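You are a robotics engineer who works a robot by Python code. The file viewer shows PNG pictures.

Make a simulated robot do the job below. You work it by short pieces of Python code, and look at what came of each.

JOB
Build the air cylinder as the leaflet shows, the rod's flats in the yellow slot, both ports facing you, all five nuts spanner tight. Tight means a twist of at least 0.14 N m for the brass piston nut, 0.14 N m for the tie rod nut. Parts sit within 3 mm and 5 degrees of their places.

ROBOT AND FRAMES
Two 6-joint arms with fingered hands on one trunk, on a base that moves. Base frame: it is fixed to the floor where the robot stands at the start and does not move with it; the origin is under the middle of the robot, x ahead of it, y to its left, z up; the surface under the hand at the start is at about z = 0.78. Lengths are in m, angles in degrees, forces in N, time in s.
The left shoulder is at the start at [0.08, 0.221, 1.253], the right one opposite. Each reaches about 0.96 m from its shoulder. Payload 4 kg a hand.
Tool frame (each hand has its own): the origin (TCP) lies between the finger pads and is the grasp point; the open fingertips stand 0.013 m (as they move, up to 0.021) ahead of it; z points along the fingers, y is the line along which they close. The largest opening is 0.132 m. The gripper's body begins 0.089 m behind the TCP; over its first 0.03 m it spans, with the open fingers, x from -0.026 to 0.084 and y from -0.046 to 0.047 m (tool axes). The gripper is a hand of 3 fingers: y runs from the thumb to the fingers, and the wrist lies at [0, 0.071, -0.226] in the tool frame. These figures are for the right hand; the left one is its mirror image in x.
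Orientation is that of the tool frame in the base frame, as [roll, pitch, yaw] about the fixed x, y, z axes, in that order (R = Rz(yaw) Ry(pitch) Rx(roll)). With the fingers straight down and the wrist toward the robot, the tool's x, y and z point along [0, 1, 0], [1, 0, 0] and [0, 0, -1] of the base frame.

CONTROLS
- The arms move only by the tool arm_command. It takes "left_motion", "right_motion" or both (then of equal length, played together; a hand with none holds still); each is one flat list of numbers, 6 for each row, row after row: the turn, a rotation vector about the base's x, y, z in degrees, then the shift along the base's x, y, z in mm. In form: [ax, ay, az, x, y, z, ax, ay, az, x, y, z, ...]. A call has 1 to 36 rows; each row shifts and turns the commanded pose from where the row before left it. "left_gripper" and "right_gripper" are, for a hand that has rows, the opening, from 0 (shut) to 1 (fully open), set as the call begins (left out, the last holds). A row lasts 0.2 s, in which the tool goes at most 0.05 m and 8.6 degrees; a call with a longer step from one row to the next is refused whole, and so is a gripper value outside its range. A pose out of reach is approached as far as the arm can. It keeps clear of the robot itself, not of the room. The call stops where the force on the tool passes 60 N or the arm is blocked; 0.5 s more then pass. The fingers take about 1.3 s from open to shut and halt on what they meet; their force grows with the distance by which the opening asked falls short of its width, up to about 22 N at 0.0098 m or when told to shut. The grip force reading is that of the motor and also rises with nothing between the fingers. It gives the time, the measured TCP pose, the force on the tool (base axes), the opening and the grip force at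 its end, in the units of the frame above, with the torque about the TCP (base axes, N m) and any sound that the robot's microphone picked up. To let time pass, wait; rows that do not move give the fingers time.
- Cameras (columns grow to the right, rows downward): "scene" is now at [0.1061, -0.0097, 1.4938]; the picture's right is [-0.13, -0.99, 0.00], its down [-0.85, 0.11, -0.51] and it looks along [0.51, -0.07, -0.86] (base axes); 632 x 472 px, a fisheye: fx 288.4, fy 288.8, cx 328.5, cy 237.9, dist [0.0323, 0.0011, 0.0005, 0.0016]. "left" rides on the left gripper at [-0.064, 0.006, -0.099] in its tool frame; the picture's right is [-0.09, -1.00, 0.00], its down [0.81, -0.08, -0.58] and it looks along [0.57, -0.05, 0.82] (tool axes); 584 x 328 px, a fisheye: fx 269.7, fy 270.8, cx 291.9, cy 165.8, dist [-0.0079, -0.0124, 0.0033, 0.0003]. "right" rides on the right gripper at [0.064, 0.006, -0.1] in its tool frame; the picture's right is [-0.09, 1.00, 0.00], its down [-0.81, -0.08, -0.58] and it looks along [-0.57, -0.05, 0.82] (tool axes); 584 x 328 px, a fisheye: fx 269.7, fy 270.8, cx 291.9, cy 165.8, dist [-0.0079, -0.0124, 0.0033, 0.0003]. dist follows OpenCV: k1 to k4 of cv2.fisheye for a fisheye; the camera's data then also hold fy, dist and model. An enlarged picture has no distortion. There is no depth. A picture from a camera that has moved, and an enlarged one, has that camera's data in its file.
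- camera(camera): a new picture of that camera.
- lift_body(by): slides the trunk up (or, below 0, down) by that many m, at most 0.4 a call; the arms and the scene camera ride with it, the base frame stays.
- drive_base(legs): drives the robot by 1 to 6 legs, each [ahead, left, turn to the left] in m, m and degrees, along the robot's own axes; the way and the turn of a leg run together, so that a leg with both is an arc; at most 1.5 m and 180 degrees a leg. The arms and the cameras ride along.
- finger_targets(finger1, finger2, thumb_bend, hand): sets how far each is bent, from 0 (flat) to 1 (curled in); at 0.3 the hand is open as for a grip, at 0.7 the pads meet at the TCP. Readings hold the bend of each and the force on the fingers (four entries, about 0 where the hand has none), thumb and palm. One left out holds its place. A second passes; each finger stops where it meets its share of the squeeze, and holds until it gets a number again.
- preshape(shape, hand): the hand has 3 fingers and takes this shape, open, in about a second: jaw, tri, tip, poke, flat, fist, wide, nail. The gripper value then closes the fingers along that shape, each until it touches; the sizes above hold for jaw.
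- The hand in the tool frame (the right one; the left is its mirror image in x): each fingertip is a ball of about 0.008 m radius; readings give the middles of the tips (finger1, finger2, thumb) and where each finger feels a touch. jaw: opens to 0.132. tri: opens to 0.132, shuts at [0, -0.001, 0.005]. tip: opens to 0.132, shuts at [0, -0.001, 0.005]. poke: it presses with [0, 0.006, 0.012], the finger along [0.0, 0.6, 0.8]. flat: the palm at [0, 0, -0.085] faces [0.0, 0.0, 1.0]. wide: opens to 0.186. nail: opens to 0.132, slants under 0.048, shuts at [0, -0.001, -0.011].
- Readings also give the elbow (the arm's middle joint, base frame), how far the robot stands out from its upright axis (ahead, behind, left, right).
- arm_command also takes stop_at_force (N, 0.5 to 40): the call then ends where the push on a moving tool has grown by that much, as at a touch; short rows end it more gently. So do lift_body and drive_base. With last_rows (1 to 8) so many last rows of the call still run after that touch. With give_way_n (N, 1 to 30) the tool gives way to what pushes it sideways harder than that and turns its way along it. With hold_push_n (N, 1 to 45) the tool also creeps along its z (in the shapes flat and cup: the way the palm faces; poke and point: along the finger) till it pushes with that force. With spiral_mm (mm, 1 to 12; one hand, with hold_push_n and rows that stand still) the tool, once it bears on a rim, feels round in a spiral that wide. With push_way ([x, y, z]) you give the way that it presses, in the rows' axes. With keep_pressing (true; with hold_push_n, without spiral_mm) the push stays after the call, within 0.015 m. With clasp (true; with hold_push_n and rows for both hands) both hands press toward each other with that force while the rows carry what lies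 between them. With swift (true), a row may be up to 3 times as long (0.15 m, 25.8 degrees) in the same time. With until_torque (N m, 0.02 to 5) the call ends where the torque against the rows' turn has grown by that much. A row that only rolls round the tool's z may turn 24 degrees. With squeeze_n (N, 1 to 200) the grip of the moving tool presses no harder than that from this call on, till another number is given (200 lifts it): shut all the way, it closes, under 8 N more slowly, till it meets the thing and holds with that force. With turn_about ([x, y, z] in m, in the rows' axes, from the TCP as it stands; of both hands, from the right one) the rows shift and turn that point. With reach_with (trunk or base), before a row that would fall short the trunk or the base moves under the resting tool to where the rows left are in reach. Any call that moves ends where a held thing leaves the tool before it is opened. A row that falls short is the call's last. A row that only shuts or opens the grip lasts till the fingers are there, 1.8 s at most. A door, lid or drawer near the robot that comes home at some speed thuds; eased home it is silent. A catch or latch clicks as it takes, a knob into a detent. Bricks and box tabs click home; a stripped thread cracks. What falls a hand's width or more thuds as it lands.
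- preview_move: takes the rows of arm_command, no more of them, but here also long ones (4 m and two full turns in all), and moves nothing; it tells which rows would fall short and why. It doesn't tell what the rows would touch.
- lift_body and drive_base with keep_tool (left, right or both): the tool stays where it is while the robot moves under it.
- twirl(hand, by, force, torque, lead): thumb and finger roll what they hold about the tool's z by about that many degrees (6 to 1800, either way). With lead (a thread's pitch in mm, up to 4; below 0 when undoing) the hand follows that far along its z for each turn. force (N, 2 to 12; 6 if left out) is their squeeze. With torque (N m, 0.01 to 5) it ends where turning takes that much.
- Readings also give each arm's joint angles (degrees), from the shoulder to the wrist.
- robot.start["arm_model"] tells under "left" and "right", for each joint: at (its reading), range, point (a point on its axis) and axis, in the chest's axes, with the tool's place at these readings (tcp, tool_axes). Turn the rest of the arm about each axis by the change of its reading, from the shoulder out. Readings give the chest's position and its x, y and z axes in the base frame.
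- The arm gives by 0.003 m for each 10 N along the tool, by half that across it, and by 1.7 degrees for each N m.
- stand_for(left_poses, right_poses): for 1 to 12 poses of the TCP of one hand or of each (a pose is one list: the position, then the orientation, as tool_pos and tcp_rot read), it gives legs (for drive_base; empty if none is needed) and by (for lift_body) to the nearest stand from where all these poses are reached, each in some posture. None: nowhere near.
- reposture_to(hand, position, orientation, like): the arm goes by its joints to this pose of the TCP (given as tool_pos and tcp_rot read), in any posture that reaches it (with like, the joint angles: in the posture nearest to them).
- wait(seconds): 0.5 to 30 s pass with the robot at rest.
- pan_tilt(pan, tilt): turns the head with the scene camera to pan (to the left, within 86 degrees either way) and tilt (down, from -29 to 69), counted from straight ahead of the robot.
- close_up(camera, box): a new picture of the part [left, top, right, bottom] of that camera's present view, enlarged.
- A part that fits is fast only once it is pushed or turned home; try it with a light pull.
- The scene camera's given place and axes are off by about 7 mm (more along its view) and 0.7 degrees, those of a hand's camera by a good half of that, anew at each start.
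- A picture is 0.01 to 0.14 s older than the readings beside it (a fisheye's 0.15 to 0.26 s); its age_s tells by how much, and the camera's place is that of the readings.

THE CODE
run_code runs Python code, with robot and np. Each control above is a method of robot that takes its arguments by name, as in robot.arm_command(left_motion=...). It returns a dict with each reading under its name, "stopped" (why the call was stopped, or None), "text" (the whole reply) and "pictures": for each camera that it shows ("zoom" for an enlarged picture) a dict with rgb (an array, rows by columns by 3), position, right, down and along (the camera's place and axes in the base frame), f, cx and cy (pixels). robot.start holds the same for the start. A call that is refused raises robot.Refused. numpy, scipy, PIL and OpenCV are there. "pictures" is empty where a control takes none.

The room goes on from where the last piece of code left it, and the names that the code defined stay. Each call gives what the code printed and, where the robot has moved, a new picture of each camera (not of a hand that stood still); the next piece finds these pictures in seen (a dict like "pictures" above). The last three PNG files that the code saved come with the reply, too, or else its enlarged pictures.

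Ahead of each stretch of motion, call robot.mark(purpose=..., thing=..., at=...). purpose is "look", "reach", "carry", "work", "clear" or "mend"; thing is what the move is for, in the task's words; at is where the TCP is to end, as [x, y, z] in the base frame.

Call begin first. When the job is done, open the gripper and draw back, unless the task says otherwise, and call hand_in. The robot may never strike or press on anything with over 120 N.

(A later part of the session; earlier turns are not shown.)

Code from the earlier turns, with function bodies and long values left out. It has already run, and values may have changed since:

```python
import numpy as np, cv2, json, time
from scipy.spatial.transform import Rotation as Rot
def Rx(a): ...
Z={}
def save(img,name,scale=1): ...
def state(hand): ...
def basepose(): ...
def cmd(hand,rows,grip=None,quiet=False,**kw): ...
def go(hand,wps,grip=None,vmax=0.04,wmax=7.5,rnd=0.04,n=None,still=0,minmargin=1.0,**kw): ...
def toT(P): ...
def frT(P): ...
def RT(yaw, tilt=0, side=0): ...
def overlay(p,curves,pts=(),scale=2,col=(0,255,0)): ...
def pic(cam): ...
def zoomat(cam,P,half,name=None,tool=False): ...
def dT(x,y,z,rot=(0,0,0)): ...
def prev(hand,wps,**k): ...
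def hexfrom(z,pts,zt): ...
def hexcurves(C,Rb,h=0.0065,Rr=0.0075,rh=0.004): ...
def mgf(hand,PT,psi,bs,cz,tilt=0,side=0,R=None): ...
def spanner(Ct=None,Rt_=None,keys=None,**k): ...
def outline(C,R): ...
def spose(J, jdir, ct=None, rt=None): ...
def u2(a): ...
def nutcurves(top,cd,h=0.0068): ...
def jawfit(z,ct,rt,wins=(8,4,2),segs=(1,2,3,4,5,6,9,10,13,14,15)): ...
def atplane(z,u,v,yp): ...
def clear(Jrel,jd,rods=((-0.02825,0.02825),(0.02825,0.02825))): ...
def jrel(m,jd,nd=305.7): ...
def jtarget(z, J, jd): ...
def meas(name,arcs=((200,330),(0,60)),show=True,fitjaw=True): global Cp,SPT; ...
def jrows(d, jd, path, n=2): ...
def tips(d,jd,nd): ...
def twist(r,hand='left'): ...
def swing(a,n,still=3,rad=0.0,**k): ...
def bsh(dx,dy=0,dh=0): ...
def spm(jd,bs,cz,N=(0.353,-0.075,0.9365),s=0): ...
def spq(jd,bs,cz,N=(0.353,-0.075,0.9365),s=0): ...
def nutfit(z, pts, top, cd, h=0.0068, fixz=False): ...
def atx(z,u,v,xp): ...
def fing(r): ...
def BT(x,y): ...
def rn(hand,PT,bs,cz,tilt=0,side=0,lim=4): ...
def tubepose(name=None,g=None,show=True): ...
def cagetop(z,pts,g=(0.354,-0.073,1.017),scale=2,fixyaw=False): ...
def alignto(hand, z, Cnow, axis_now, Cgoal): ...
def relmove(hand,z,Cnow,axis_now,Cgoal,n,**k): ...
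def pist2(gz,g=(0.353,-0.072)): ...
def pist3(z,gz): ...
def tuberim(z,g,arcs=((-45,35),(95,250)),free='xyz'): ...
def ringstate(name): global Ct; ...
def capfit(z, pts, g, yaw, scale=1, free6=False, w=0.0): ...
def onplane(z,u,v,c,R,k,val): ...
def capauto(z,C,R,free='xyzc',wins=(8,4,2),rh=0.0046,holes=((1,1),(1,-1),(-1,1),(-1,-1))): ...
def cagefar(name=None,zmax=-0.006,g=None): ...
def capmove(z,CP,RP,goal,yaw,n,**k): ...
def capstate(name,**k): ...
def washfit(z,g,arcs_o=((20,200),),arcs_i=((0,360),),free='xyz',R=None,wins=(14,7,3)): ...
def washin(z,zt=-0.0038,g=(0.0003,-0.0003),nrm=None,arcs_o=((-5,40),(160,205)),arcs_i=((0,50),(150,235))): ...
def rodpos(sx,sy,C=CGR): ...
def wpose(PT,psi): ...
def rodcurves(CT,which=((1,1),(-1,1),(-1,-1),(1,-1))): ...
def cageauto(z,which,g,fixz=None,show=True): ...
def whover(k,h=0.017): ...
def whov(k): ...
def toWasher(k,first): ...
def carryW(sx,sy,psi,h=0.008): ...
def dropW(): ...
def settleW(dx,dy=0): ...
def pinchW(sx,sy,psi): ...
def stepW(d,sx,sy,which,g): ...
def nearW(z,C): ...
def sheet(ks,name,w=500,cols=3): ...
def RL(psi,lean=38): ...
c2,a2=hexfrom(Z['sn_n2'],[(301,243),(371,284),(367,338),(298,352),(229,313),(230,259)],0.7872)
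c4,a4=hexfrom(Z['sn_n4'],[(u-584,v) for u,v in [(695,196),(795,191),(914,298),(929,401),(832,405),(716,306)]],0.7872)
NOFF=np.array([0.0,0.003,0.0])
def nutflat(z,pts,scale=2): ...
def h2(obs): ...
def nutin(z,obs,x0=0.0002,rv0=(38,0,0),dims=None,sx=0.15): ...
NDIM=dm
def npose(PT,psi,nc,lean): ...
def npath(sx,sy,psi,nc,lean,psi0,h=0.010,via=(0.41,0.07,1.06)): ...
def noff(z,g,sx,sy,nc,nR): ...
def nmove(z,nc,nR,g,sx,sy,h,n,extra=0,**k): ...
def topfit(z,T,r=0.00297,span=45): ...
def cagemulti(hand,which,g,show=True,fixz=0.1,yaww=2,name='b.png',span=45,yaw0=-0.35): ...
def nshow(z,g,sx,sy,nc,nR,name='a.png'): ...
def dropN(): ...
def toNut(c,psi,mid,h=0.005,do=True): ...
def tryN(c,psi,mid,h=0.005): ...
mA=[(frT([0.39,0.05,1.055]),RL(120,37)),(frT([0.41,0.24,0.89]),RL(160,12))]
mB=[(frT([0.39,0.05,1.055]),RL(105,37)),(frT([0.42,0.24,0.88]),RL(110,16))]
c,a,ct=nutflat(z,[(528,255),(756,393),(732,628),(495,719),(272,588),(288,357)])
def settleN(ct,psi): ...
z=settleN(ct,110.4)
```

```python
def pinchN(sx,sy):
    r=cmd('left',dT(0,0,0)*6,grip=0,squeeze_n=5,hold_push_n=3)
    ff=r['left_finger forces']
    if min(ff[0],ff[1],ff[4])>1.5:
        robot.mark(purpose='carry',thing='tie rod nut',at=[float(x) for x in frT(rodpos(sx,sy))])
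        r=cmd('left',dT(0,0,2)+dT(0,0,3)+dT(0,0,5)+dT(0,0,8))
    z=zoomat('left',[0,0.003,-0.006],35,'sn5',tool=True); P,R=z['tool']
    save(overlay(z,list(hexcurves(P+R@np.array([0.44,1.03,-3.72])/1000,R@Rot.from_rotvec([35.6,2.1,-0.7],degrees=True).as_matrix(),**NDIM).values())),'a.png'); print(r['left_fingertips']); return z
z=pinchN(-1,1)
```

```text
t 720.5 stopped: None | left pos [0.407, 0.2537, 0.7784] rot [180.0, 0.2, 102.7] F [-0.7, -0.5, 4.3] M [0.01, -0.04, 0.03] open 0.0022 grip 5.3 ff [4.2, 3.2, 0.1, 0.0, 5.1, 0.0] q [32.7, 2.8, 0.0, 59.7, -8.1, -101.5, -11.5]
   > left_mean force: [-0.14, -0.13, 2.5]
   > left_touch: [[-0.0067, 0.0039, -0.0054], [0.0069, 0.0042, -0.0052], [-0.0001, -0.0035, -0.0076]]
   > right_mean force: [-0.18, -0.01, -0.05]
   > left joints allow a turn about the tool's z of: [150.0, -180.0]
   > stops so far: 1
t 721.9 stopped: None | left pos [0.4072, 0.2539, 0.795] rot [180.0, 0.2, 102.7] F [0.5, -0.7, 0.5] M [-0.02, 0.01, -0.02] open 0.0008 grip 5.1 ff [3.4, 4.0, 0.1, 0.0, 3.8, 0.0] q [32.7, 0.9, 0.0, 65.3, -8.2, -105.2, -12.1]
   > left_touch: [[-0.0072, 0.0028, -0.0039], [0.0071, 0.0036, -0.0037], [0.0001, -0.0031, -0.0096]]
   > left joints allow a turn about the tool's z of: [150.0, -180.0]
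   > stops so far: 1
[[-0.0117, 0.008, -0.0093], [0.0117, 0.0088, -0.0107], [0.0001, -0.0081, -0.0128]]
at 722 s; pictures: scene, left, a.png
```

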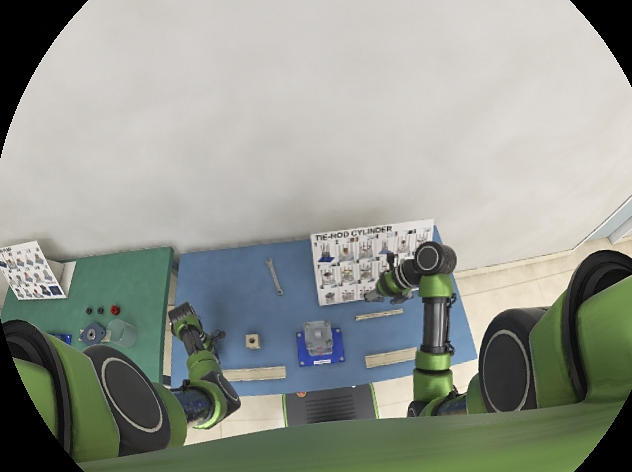

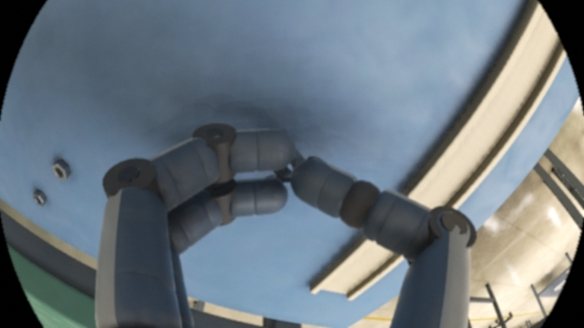

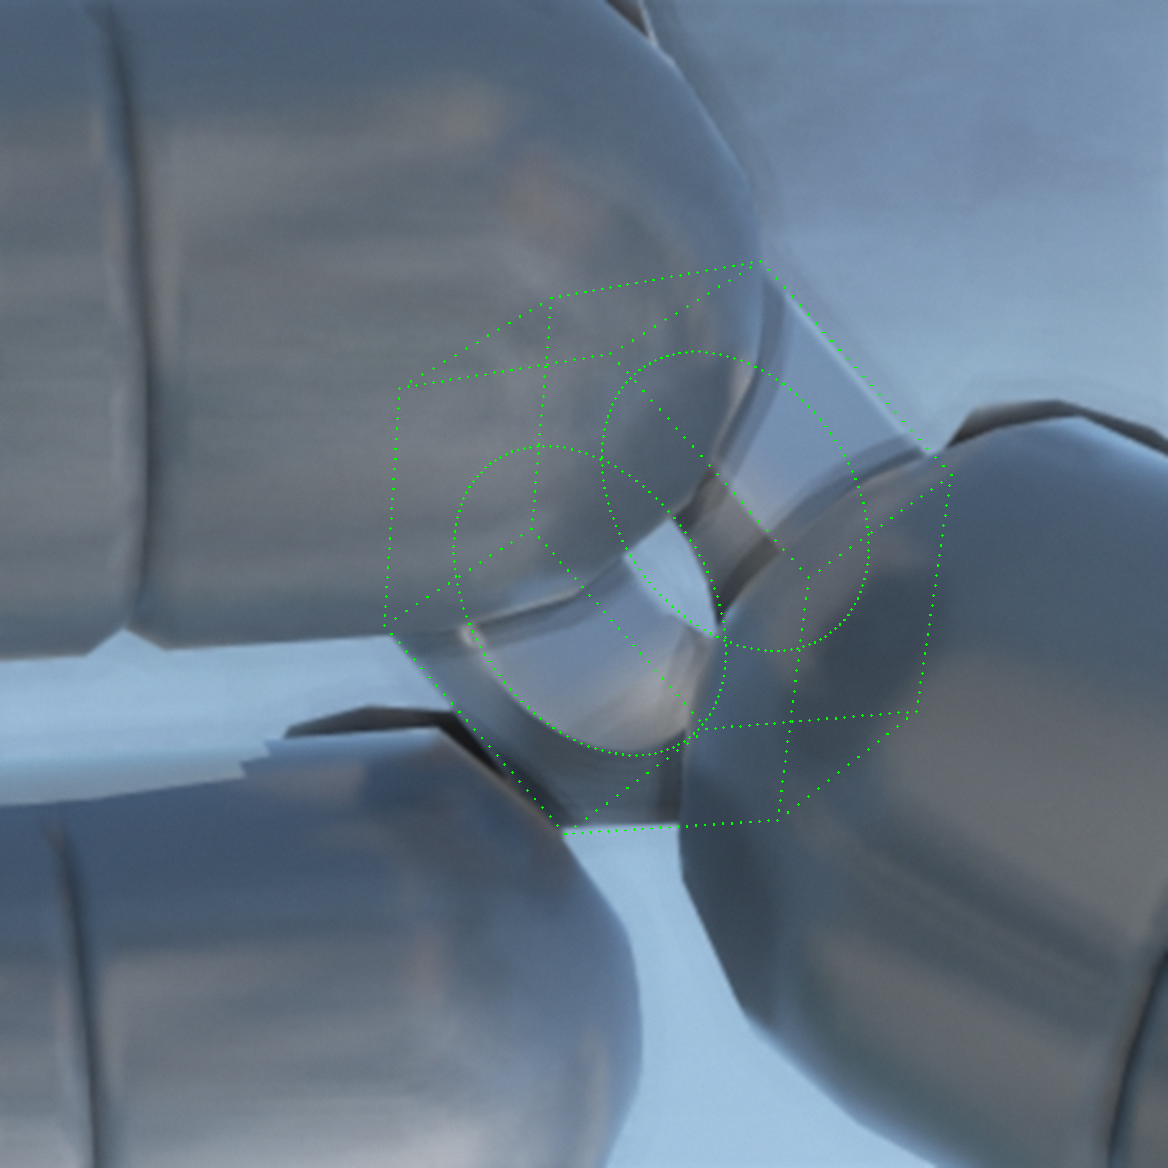

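```python
nc=np.array([0.0004,0.00095,-0.0035]); nR=Rot.from_rotvec([39.8,1.4,-0.2],degrees=True).as_matrix()
CGL=(0.3528,-0.0738,1.0175)
Pg,Rg=npose(rodpos(-1,1,CGL)+[0,0,0.007],100,nc,39.5)
P0,R0=state('left')
wps=[(P0+[0,0,0.03],RL(110,3)),(frT([0.42,0.24,0.88]),RL(110,16)),(frT([0.385,0.05,1.05]),RL(102,38)),(Pg+[0,0,0.03],Rg),(Pg,Rg)]
o=prev('left',wps,vmax=0.03,rnd=0.025); print(o)
if o[2].startswith('every'):
    r=go('left',wps,vmax=0.03,rnd=0.025)
    p=pic('left'); save(overlay(p,rodcurves(CGL)),'b.png')
    z=zoomat('left',[0,-0.002,0.0],40,'sn6',tool=True); nshow(z,CGL,-1,1,nc,nR)
```

```text
((np.float64(6.1), np.float64(9.4), array([ -66.,  -24.,    0.,  126.,    0., -102.,   76.])), 19, 'every row is in reach')
t 726.3 stopped: None | left pos [0.3174, -0.087, 1.0243] rot [140.6, -0.2, 92.6] F [-0.1, -0.9, 0.2] M [0.02, -0.03, -0.02] open 0.0011 grip 5.0 ff [3.6, 3.5, 0.1, 0.0, 3.8, 0.1] q [-66.5, -24.0, 0.0, 126.0, 0.4, -102.4, 76.7]
   > left_touch: [[-0.0073, 0.0029, -0.0044], [0.0068, 0.0037, -0.0043], [0.0006, -0.002, -0.0095]]
   > left joints allow a turn about the tool's z of: [20.0, -80.0]
   > stops so far: 1
at 726 s; pictures: scene, left, b.png, a.png
```

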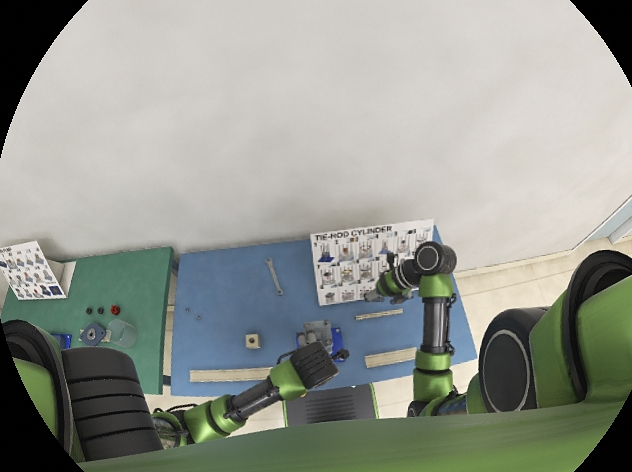

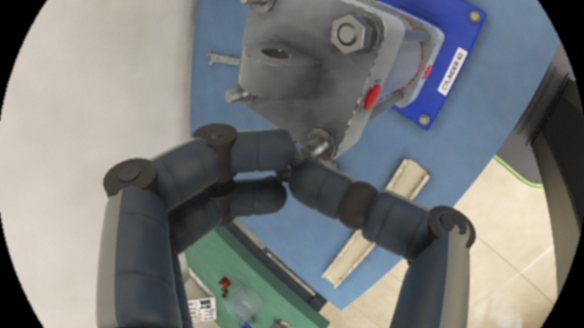

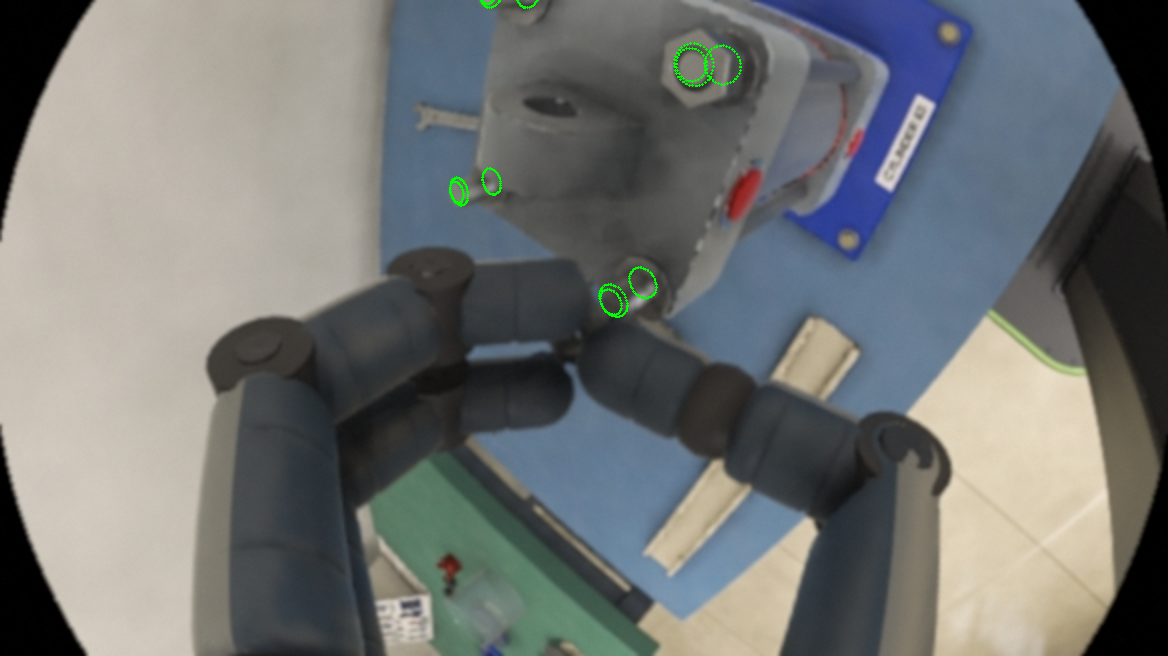

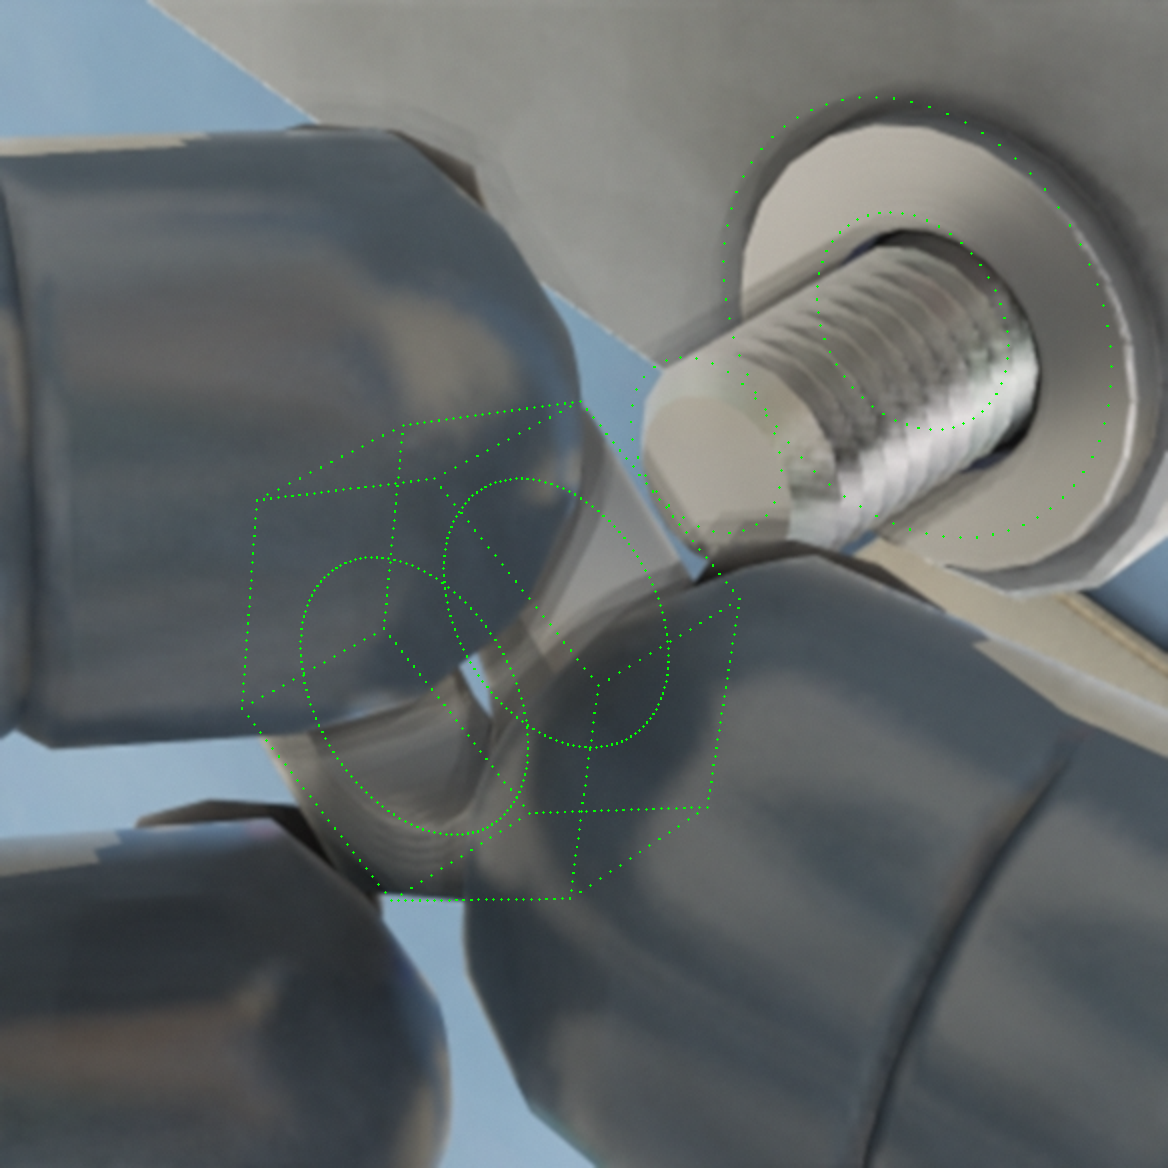

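```python
obs=h2(dict(ht=[(308,733),(340,782),(390,820),(430,828),(465,818),(473,655),(490,690),(496,715)],hb=[(460,668),(475,695),(490,715)],
 t0=[(260,738),(297,803),(378,892)],t5=[(388,895),(462,898)],t3=[(520,620),(550,668)],b3=[(590,412),(640,492),(694,580)]))
nc,nR,cv=nutin(z,obs)
g=cagemulti('left',[(-1,1),(1,1),(-1,-1)],(0.352,-0.0730,1.0172))
o=noff(z,g,-1,1,nc,nR); nshow(z,g,-1,1,nc,nR)
```

```text
centre [ 0.39  1.46 -3.51] rot [44.4  3.1 -0.1] rms 2.79
(-1, 1) [ 0.3241 -0.0442  1.0172] 2.98 {'rms': 0.33, 'n': 83, 'inl': 68}
(1, 1) [ 0.3811 -0.0445  1.0172] 2.99 {'rms': 0.23, 'n': 85, 'inl': 81}
(-1, -1) [ 0.3238 -0.1012  1.0172] 3.01 {'rms': 0.33, 'n': 89, 'inl': 88}
cage [ 0.3518 -0.0733  1.018 ] yaw -0.29 res 0.27
rod - nut bottom [ 0.51 -0.78 -8.99] nut axis [-0.094  0.035 -0.995]
at 726 s; pictures: b.png, a.png
```

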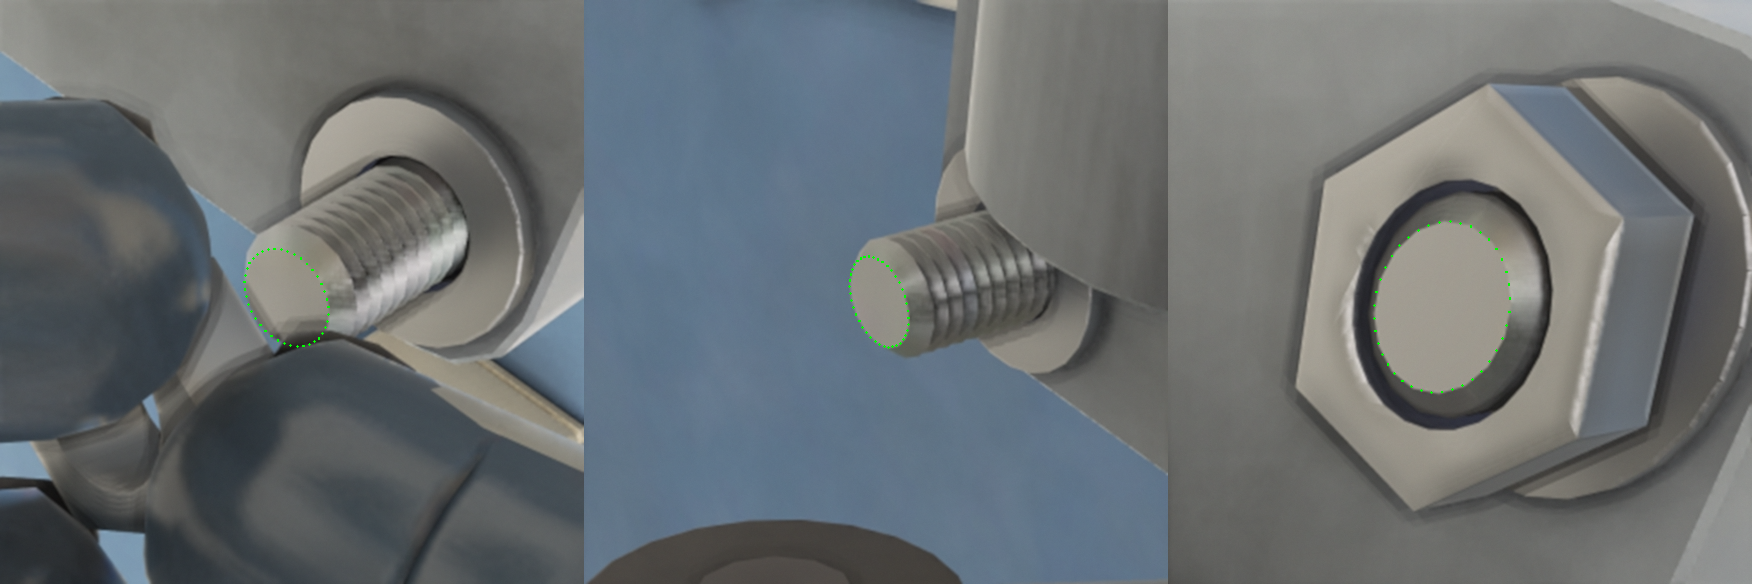

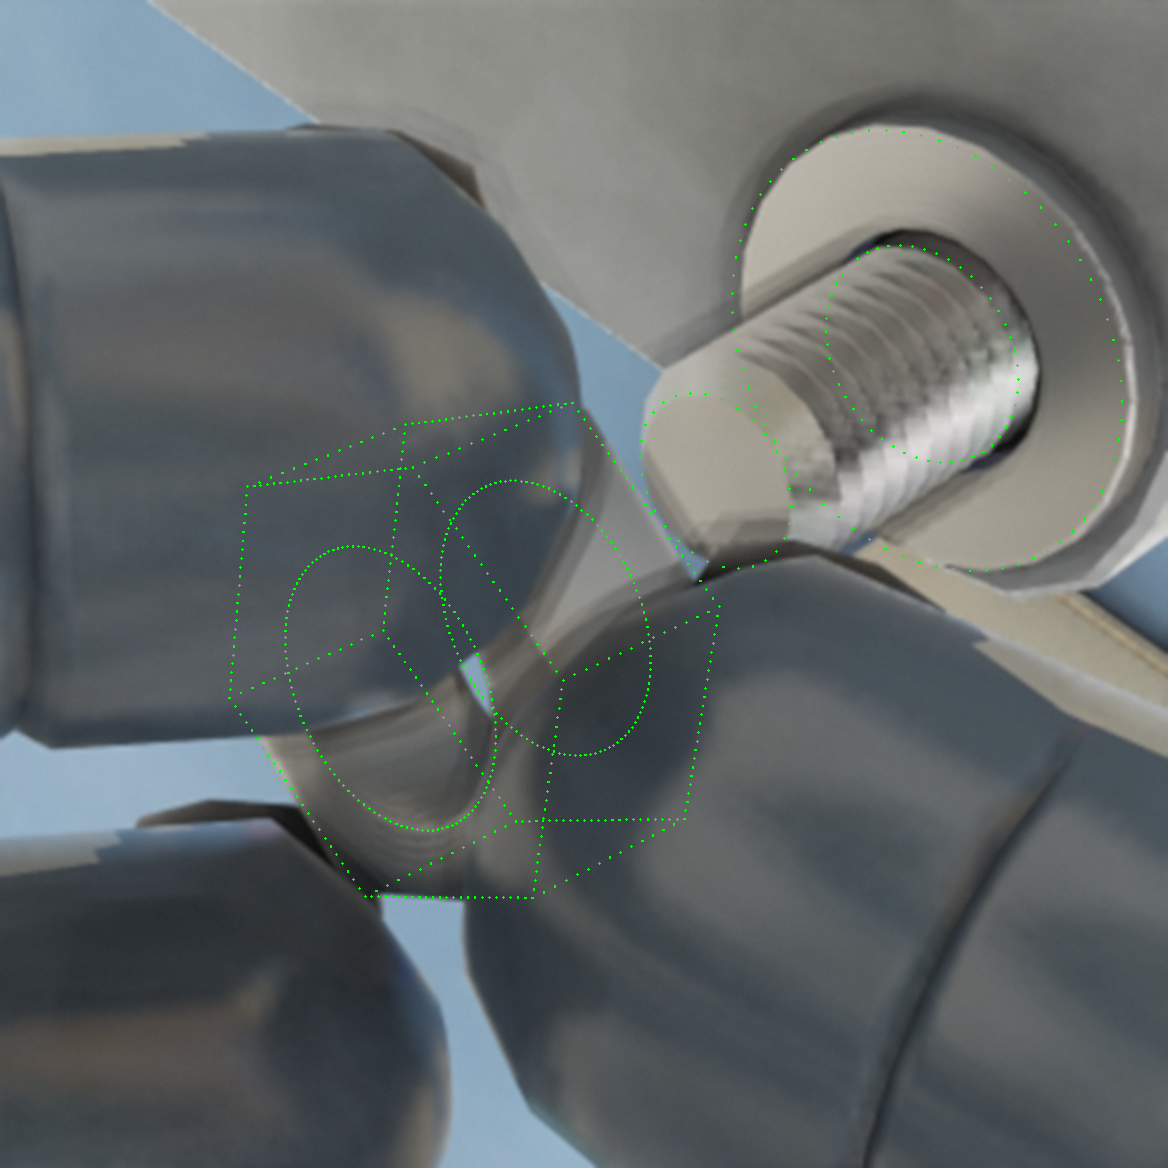

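```python
nR0=Rx(43.5)
r=nmove(z,nc,nR0,g,-1,1,0.0017,5)
g=cagemulti('left',[(1,1),(-1,-1)],g)
z=zoomat('left',[0,-0.002,0.0],40,'sn7',tool=True)
o=noff(z,g,-1,1,nc,nR0); nshow(z,g,-1,1,nc,nR)
```

```text
t 727.7 stopped: None | left pos [0.3177, -0.0888, 1.0194] rot [136.6, 0.4, 92.7] F [0.9, -0.2, -0.3] M [-0.01, 0.02, -0.01] open 0.0011 grip 5.0 ff [3.7, 3.7, 0.0, 0.0, 3.8, 0.0] q [-70.0, -24.8, 0.0, 124.3, -3.4, -98.4, 79.6]
   > left_touch: [[-0.0069, 0.0022, -0.0044], [0.0066, 0.004, -0.0043], [0.0003, -0.002, -0.008]]
   > left joints allow a turn about the tool's z of: [20.0, -80.0]
   > stops so far: 1
(1, 1) [ 0.3791 -0.0463  1.018 ] 2.94 {'rms': 0.24, 'n': 84, 'inl': 78}
(-1, -1) [ 0.3228 -0.1018  1.018 ] 2.94 {'rms': 0.42, 'n': 90, 'inl': 84}
cage [ 0.3518 -0.0735  1.0172] yaw -0.42 res 0.14
rod - nut bottom [-0.4  -0.32 -2.37] nut axis [ 0.001 -0.008 -1.   ]
at 728 s; pictures: scene, left, b.png, a.png
```

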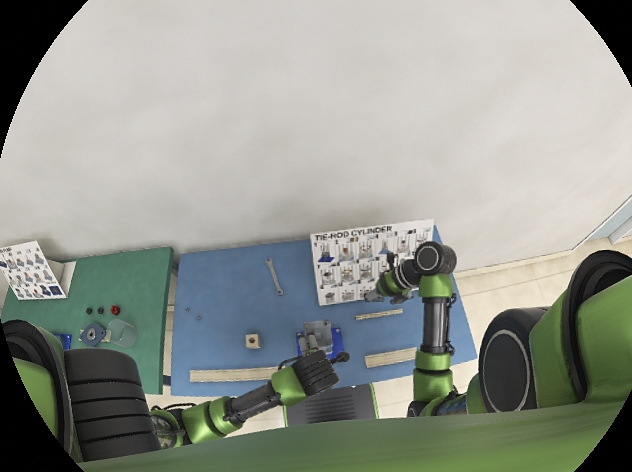

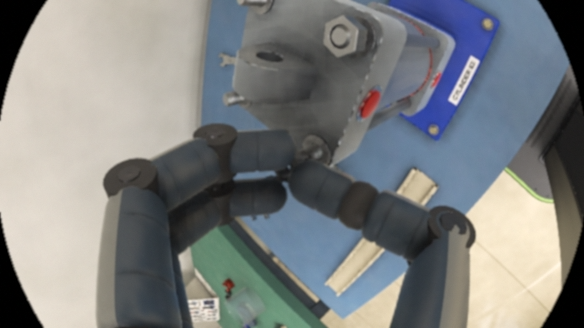

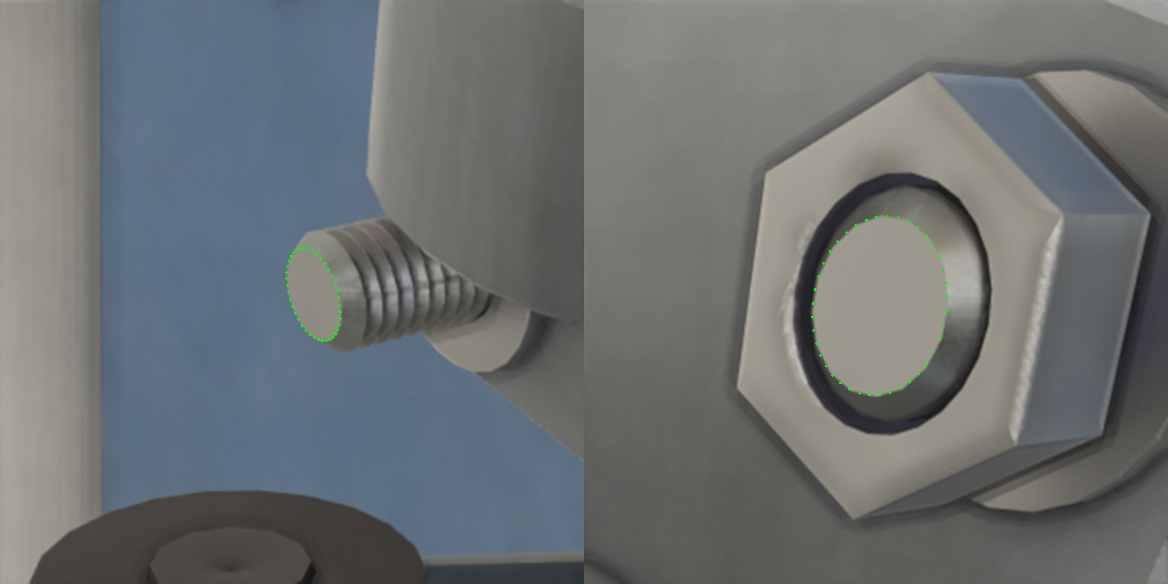

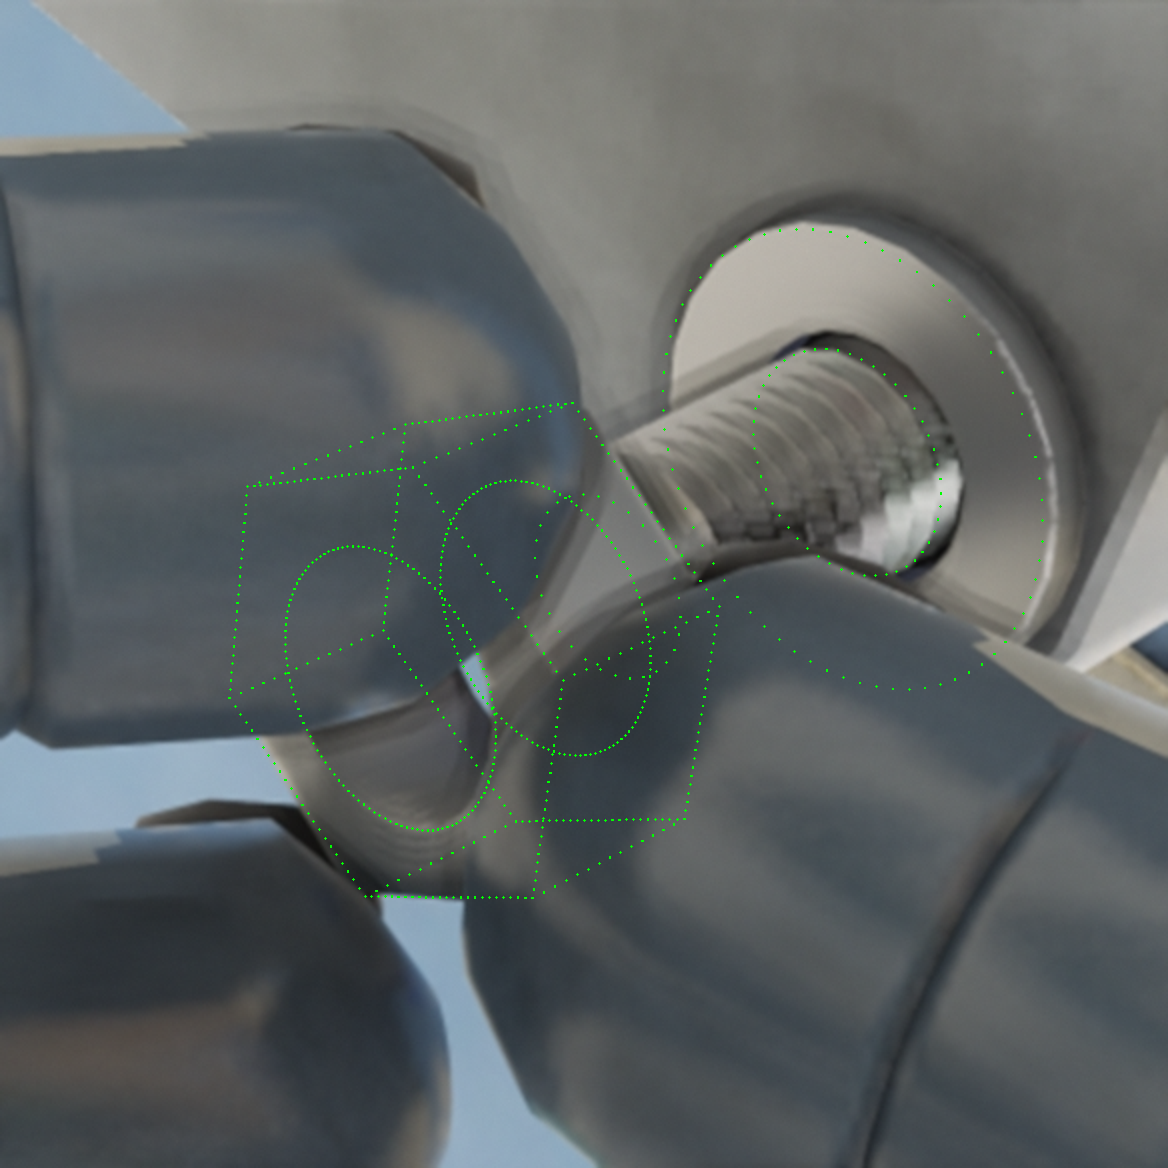

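```python
r=cmd('left',dT(-0.4,-0.3,-0.8)+dT(0,0,-1)*6+dT(0,0,-0.5),stop_at_force=3)
g=cagemulti('left',[(1,1),(-1,-1)],g,span=60)
z=zoomat('left',[0,-0.002,0.0],40,'sn8',tool=True)
o=noff(z,g,-1,1,nc,nR0); nshow(z,g,-1,1,nc,nR)
```

```text
t 729.4 stopped: stopped in row 6 (left hand): the force on the tool changed by as much as was asked; the commanded pose now lies on the row's line, as far along as the tool got | left pos [0.3186, -0.0887, 1.0149] rot [136.6, 0.4, 92.7] F [1.5, -0.6, -0.3] M [0.0, -0.02, -0.03] open 0.0012 grip 4.8 ff [3.7, 3.3, 0.1, 0.0, 2.7, 0.0] q [-70.3, -24.9, 0.0, 123.8, -3.3, -97.9, 79.8]
   > left_touch: [[-0.0071, 0.0014, -0.0032], [0.0065, 0.0038, -0.0038], [-0.0008, -0.0018, -0.0088]]
   > left joints allow a turn about the tool's z of: [20.0, -80.0]
   > stops so far: 1
   > stopped in row 6 (left hand): the force on the tool changed by as much as was asked; the commanded pose now lies on the row's line, as far along as the tool got
(1, 1) [ 0.3823 -0.0436  1.0172] 3.06 {'rms': 0.22, 'n': 85, 'inl': 77}
(-1, -1) [ 0.3238 -0.1014  1.0172] 3.06 {'rms': 0.37, 'n': 90, 'inl': 88}
cage [ 0.3508 -0.0739  1.0193] yaw -0.37 res 0.21
rod - nut bottom [ 0.47 -0.09  2.62] nut axis [-0.002 -0.008 -1.   ]
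at 729 s; pictures: scene, left, b.png, a.png
```

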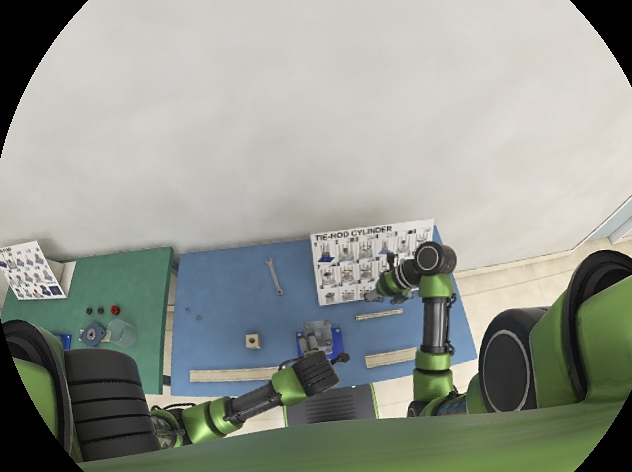

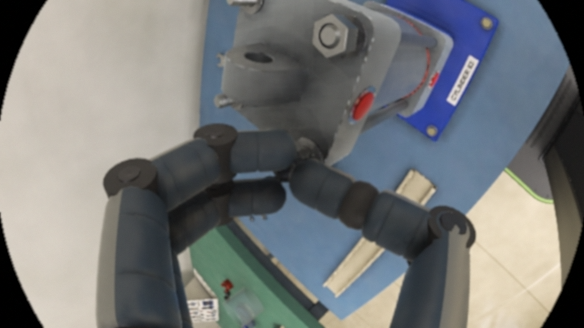

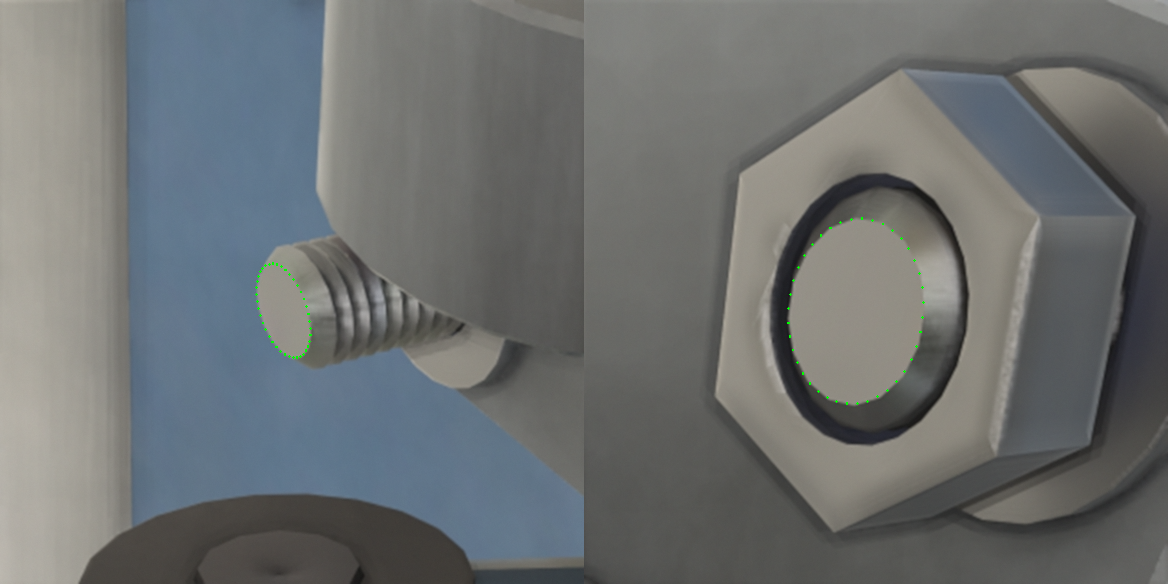

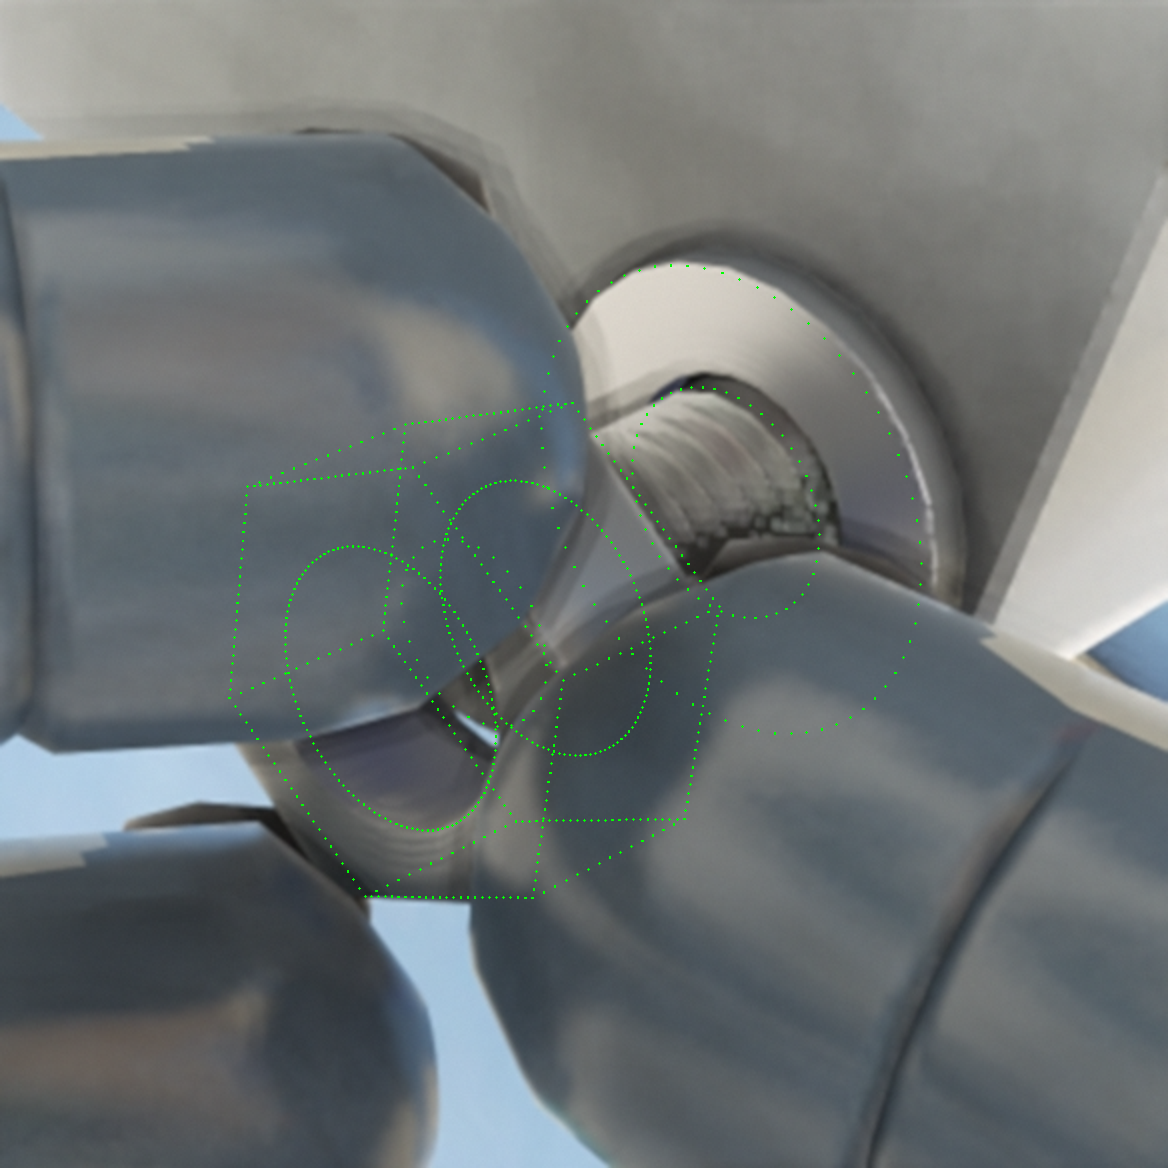

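```python
r=cmd('left',dT(0.3,-0.1,-0.5)+dT(0,0,0)*3,hold_push_n=3,push_way=[0,0,-1])
r=dropN()
for nm,g_ in dict(n4=toT(c4)[:2],n3=(0.543,0.434)).items():
    zz=zoomat('scene',frT([*g_,0.787]),6,'ss_'+nm)
sheet(['ss_n4','ss_n3'],'b.png',632,2)
```

```text
t 730.7 stopped: None | left pos [0.316, -0.0877, 1.0114] rot [136.6, 0.4, 92.7] F [0.7, -0.7, 0.7] M [0.01, 0.01, 0.01] open 0.0005 grip 4.9 ff [4.2, 3.5, 0.0, 0.0, 2.9, 0.1] q [-70.0, -24.9, 0.0, 123.2, -3.4, -97.3, 79.7]
   > left_mean force: [0.5, 0.26, 0.34]
   > left_touch: [[-0.0065, 0.0016, -0.0034], [0.0074, 0.004, -0.0039], [0.0002, -0.0021, -0.0087]]
   > right_mean force: [-0.11, 0.1, -0.08]
   > left joints allow a turn about the tool's z of: [20.0, -80.0]
   > stops so far: 1
t 733.3 stopped: None | left pos [0.3177, -0.0891, 1.0282] rot [136.6, 0.4, 92.7] F [-0.5, -0.4, 0.2] M [-0.01, 0.03, 0.0] open 0.0177 grip 0.1 ff [0.0, 0.1, 0.0, 0.1, 0.0, 0.0] q [-70.2, -24.7, 0.0, 125.9, -3.4, -100.2, 79.6]
   > left joints allow a turn about the tool's z of: [20.0, -80.0]
   > stops so far: 1
at 733 s; pictures: scene, left, a.png, b.png
```

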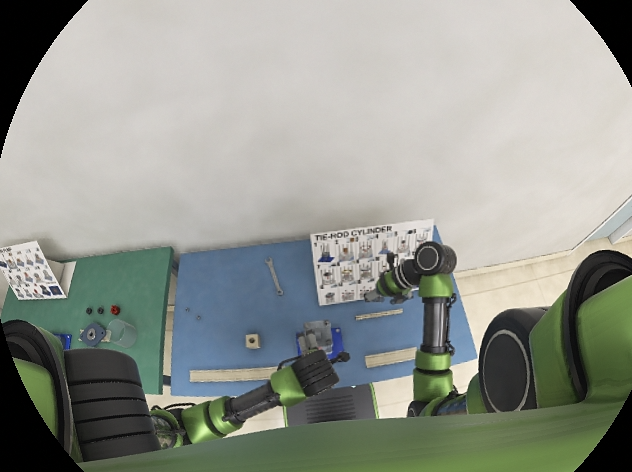

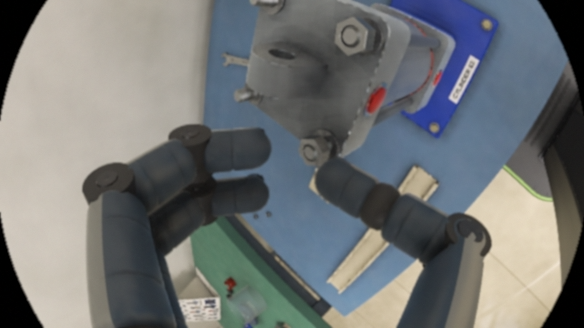

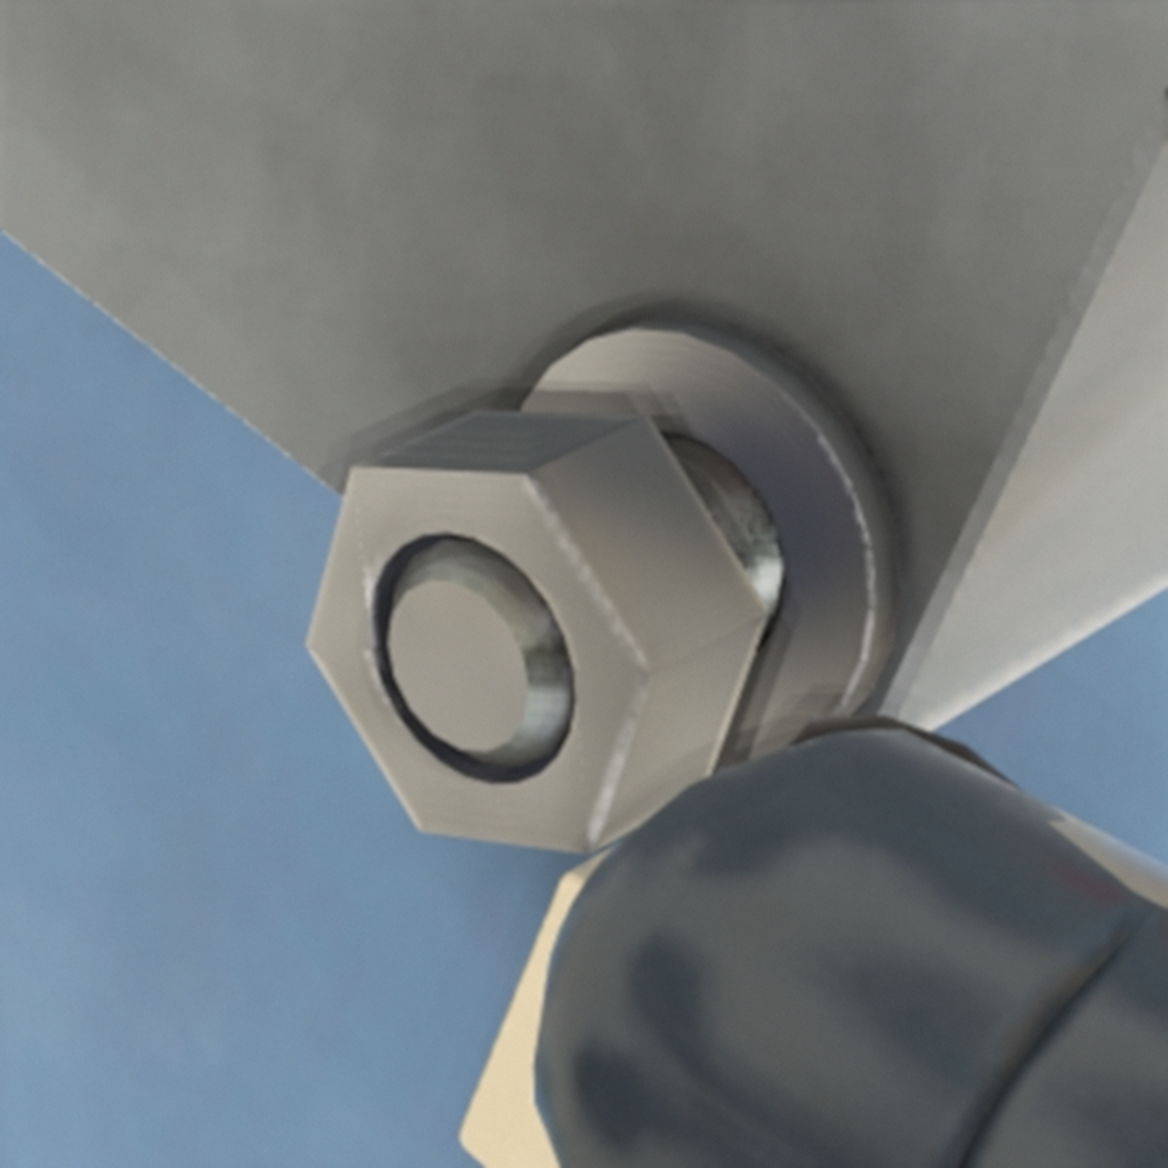

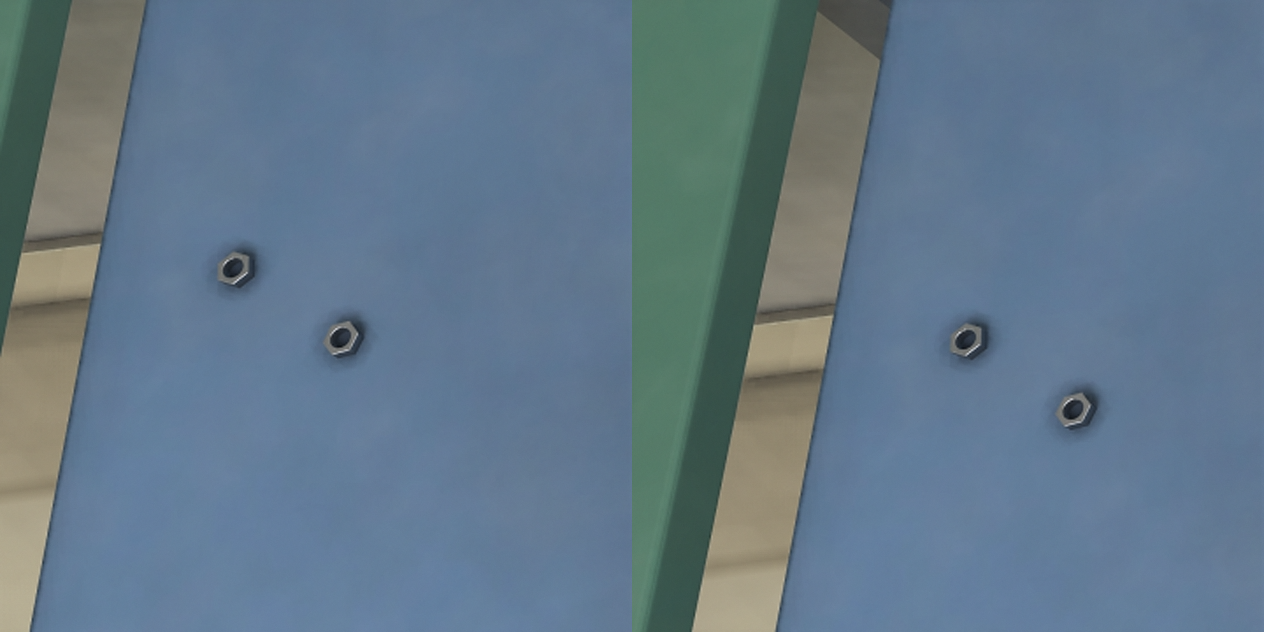

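```python
bs,cz=basepose()
for psi in (38.1,-21.9,-81.9): print(psi,mgf('left',[0.5052,0.3863,0.777],psi,bs,cz))
mC=[(frT([0.42,0.10,1.05]),RL(78,38)),(frT([0.50,0.33,0.89]),RL(45,14))]
tryN(c4,38.1,mC)
c3,a3=hexfrom(Z['ss_n3'],[(u-632,v) for u,v in [(971,323),(986,332),(984,350),(967,359),(951,350),(954,332)]],0.7872)
c4s,a4s=hexfrom(Z['ss_n4'],[(345,321),(359,332),(356,349),(339,357),(325,346),(328,329)],0.7872)
c3s,a3s=hexfrom(Z['ss_n4'],[(238,251),(251,260),(249,278),(232,287),(218,278),(221,260)],0.7872)
print(toT(c3s-c4s+c4))
```

```text
38.1 (17, [25, 29, 19, -43, -66, -52])
-21.9 (49, [28, 9, 51, -44, -36, -109])
-81.9 (50, [39, 8, 52, 40, -31, 120])
((np.float64(7.0), np.float64(19.6), array([ 25.,  22.,   0.,  35., -41., -73., -59.])), 17, 'every row is in reach')
nut [0.5299 0.4234 0.7872] R 0.00804 corner dir -3.0
nut [0.4933 0.3741 0.7872] R 0.00768 corner dir -7.9
nut [0.5301 0.4241 0.7872] R 0.00777 corner dir -3.9
[0.542  0.4362 0.7872]
at 733 s; pictures: scene
```

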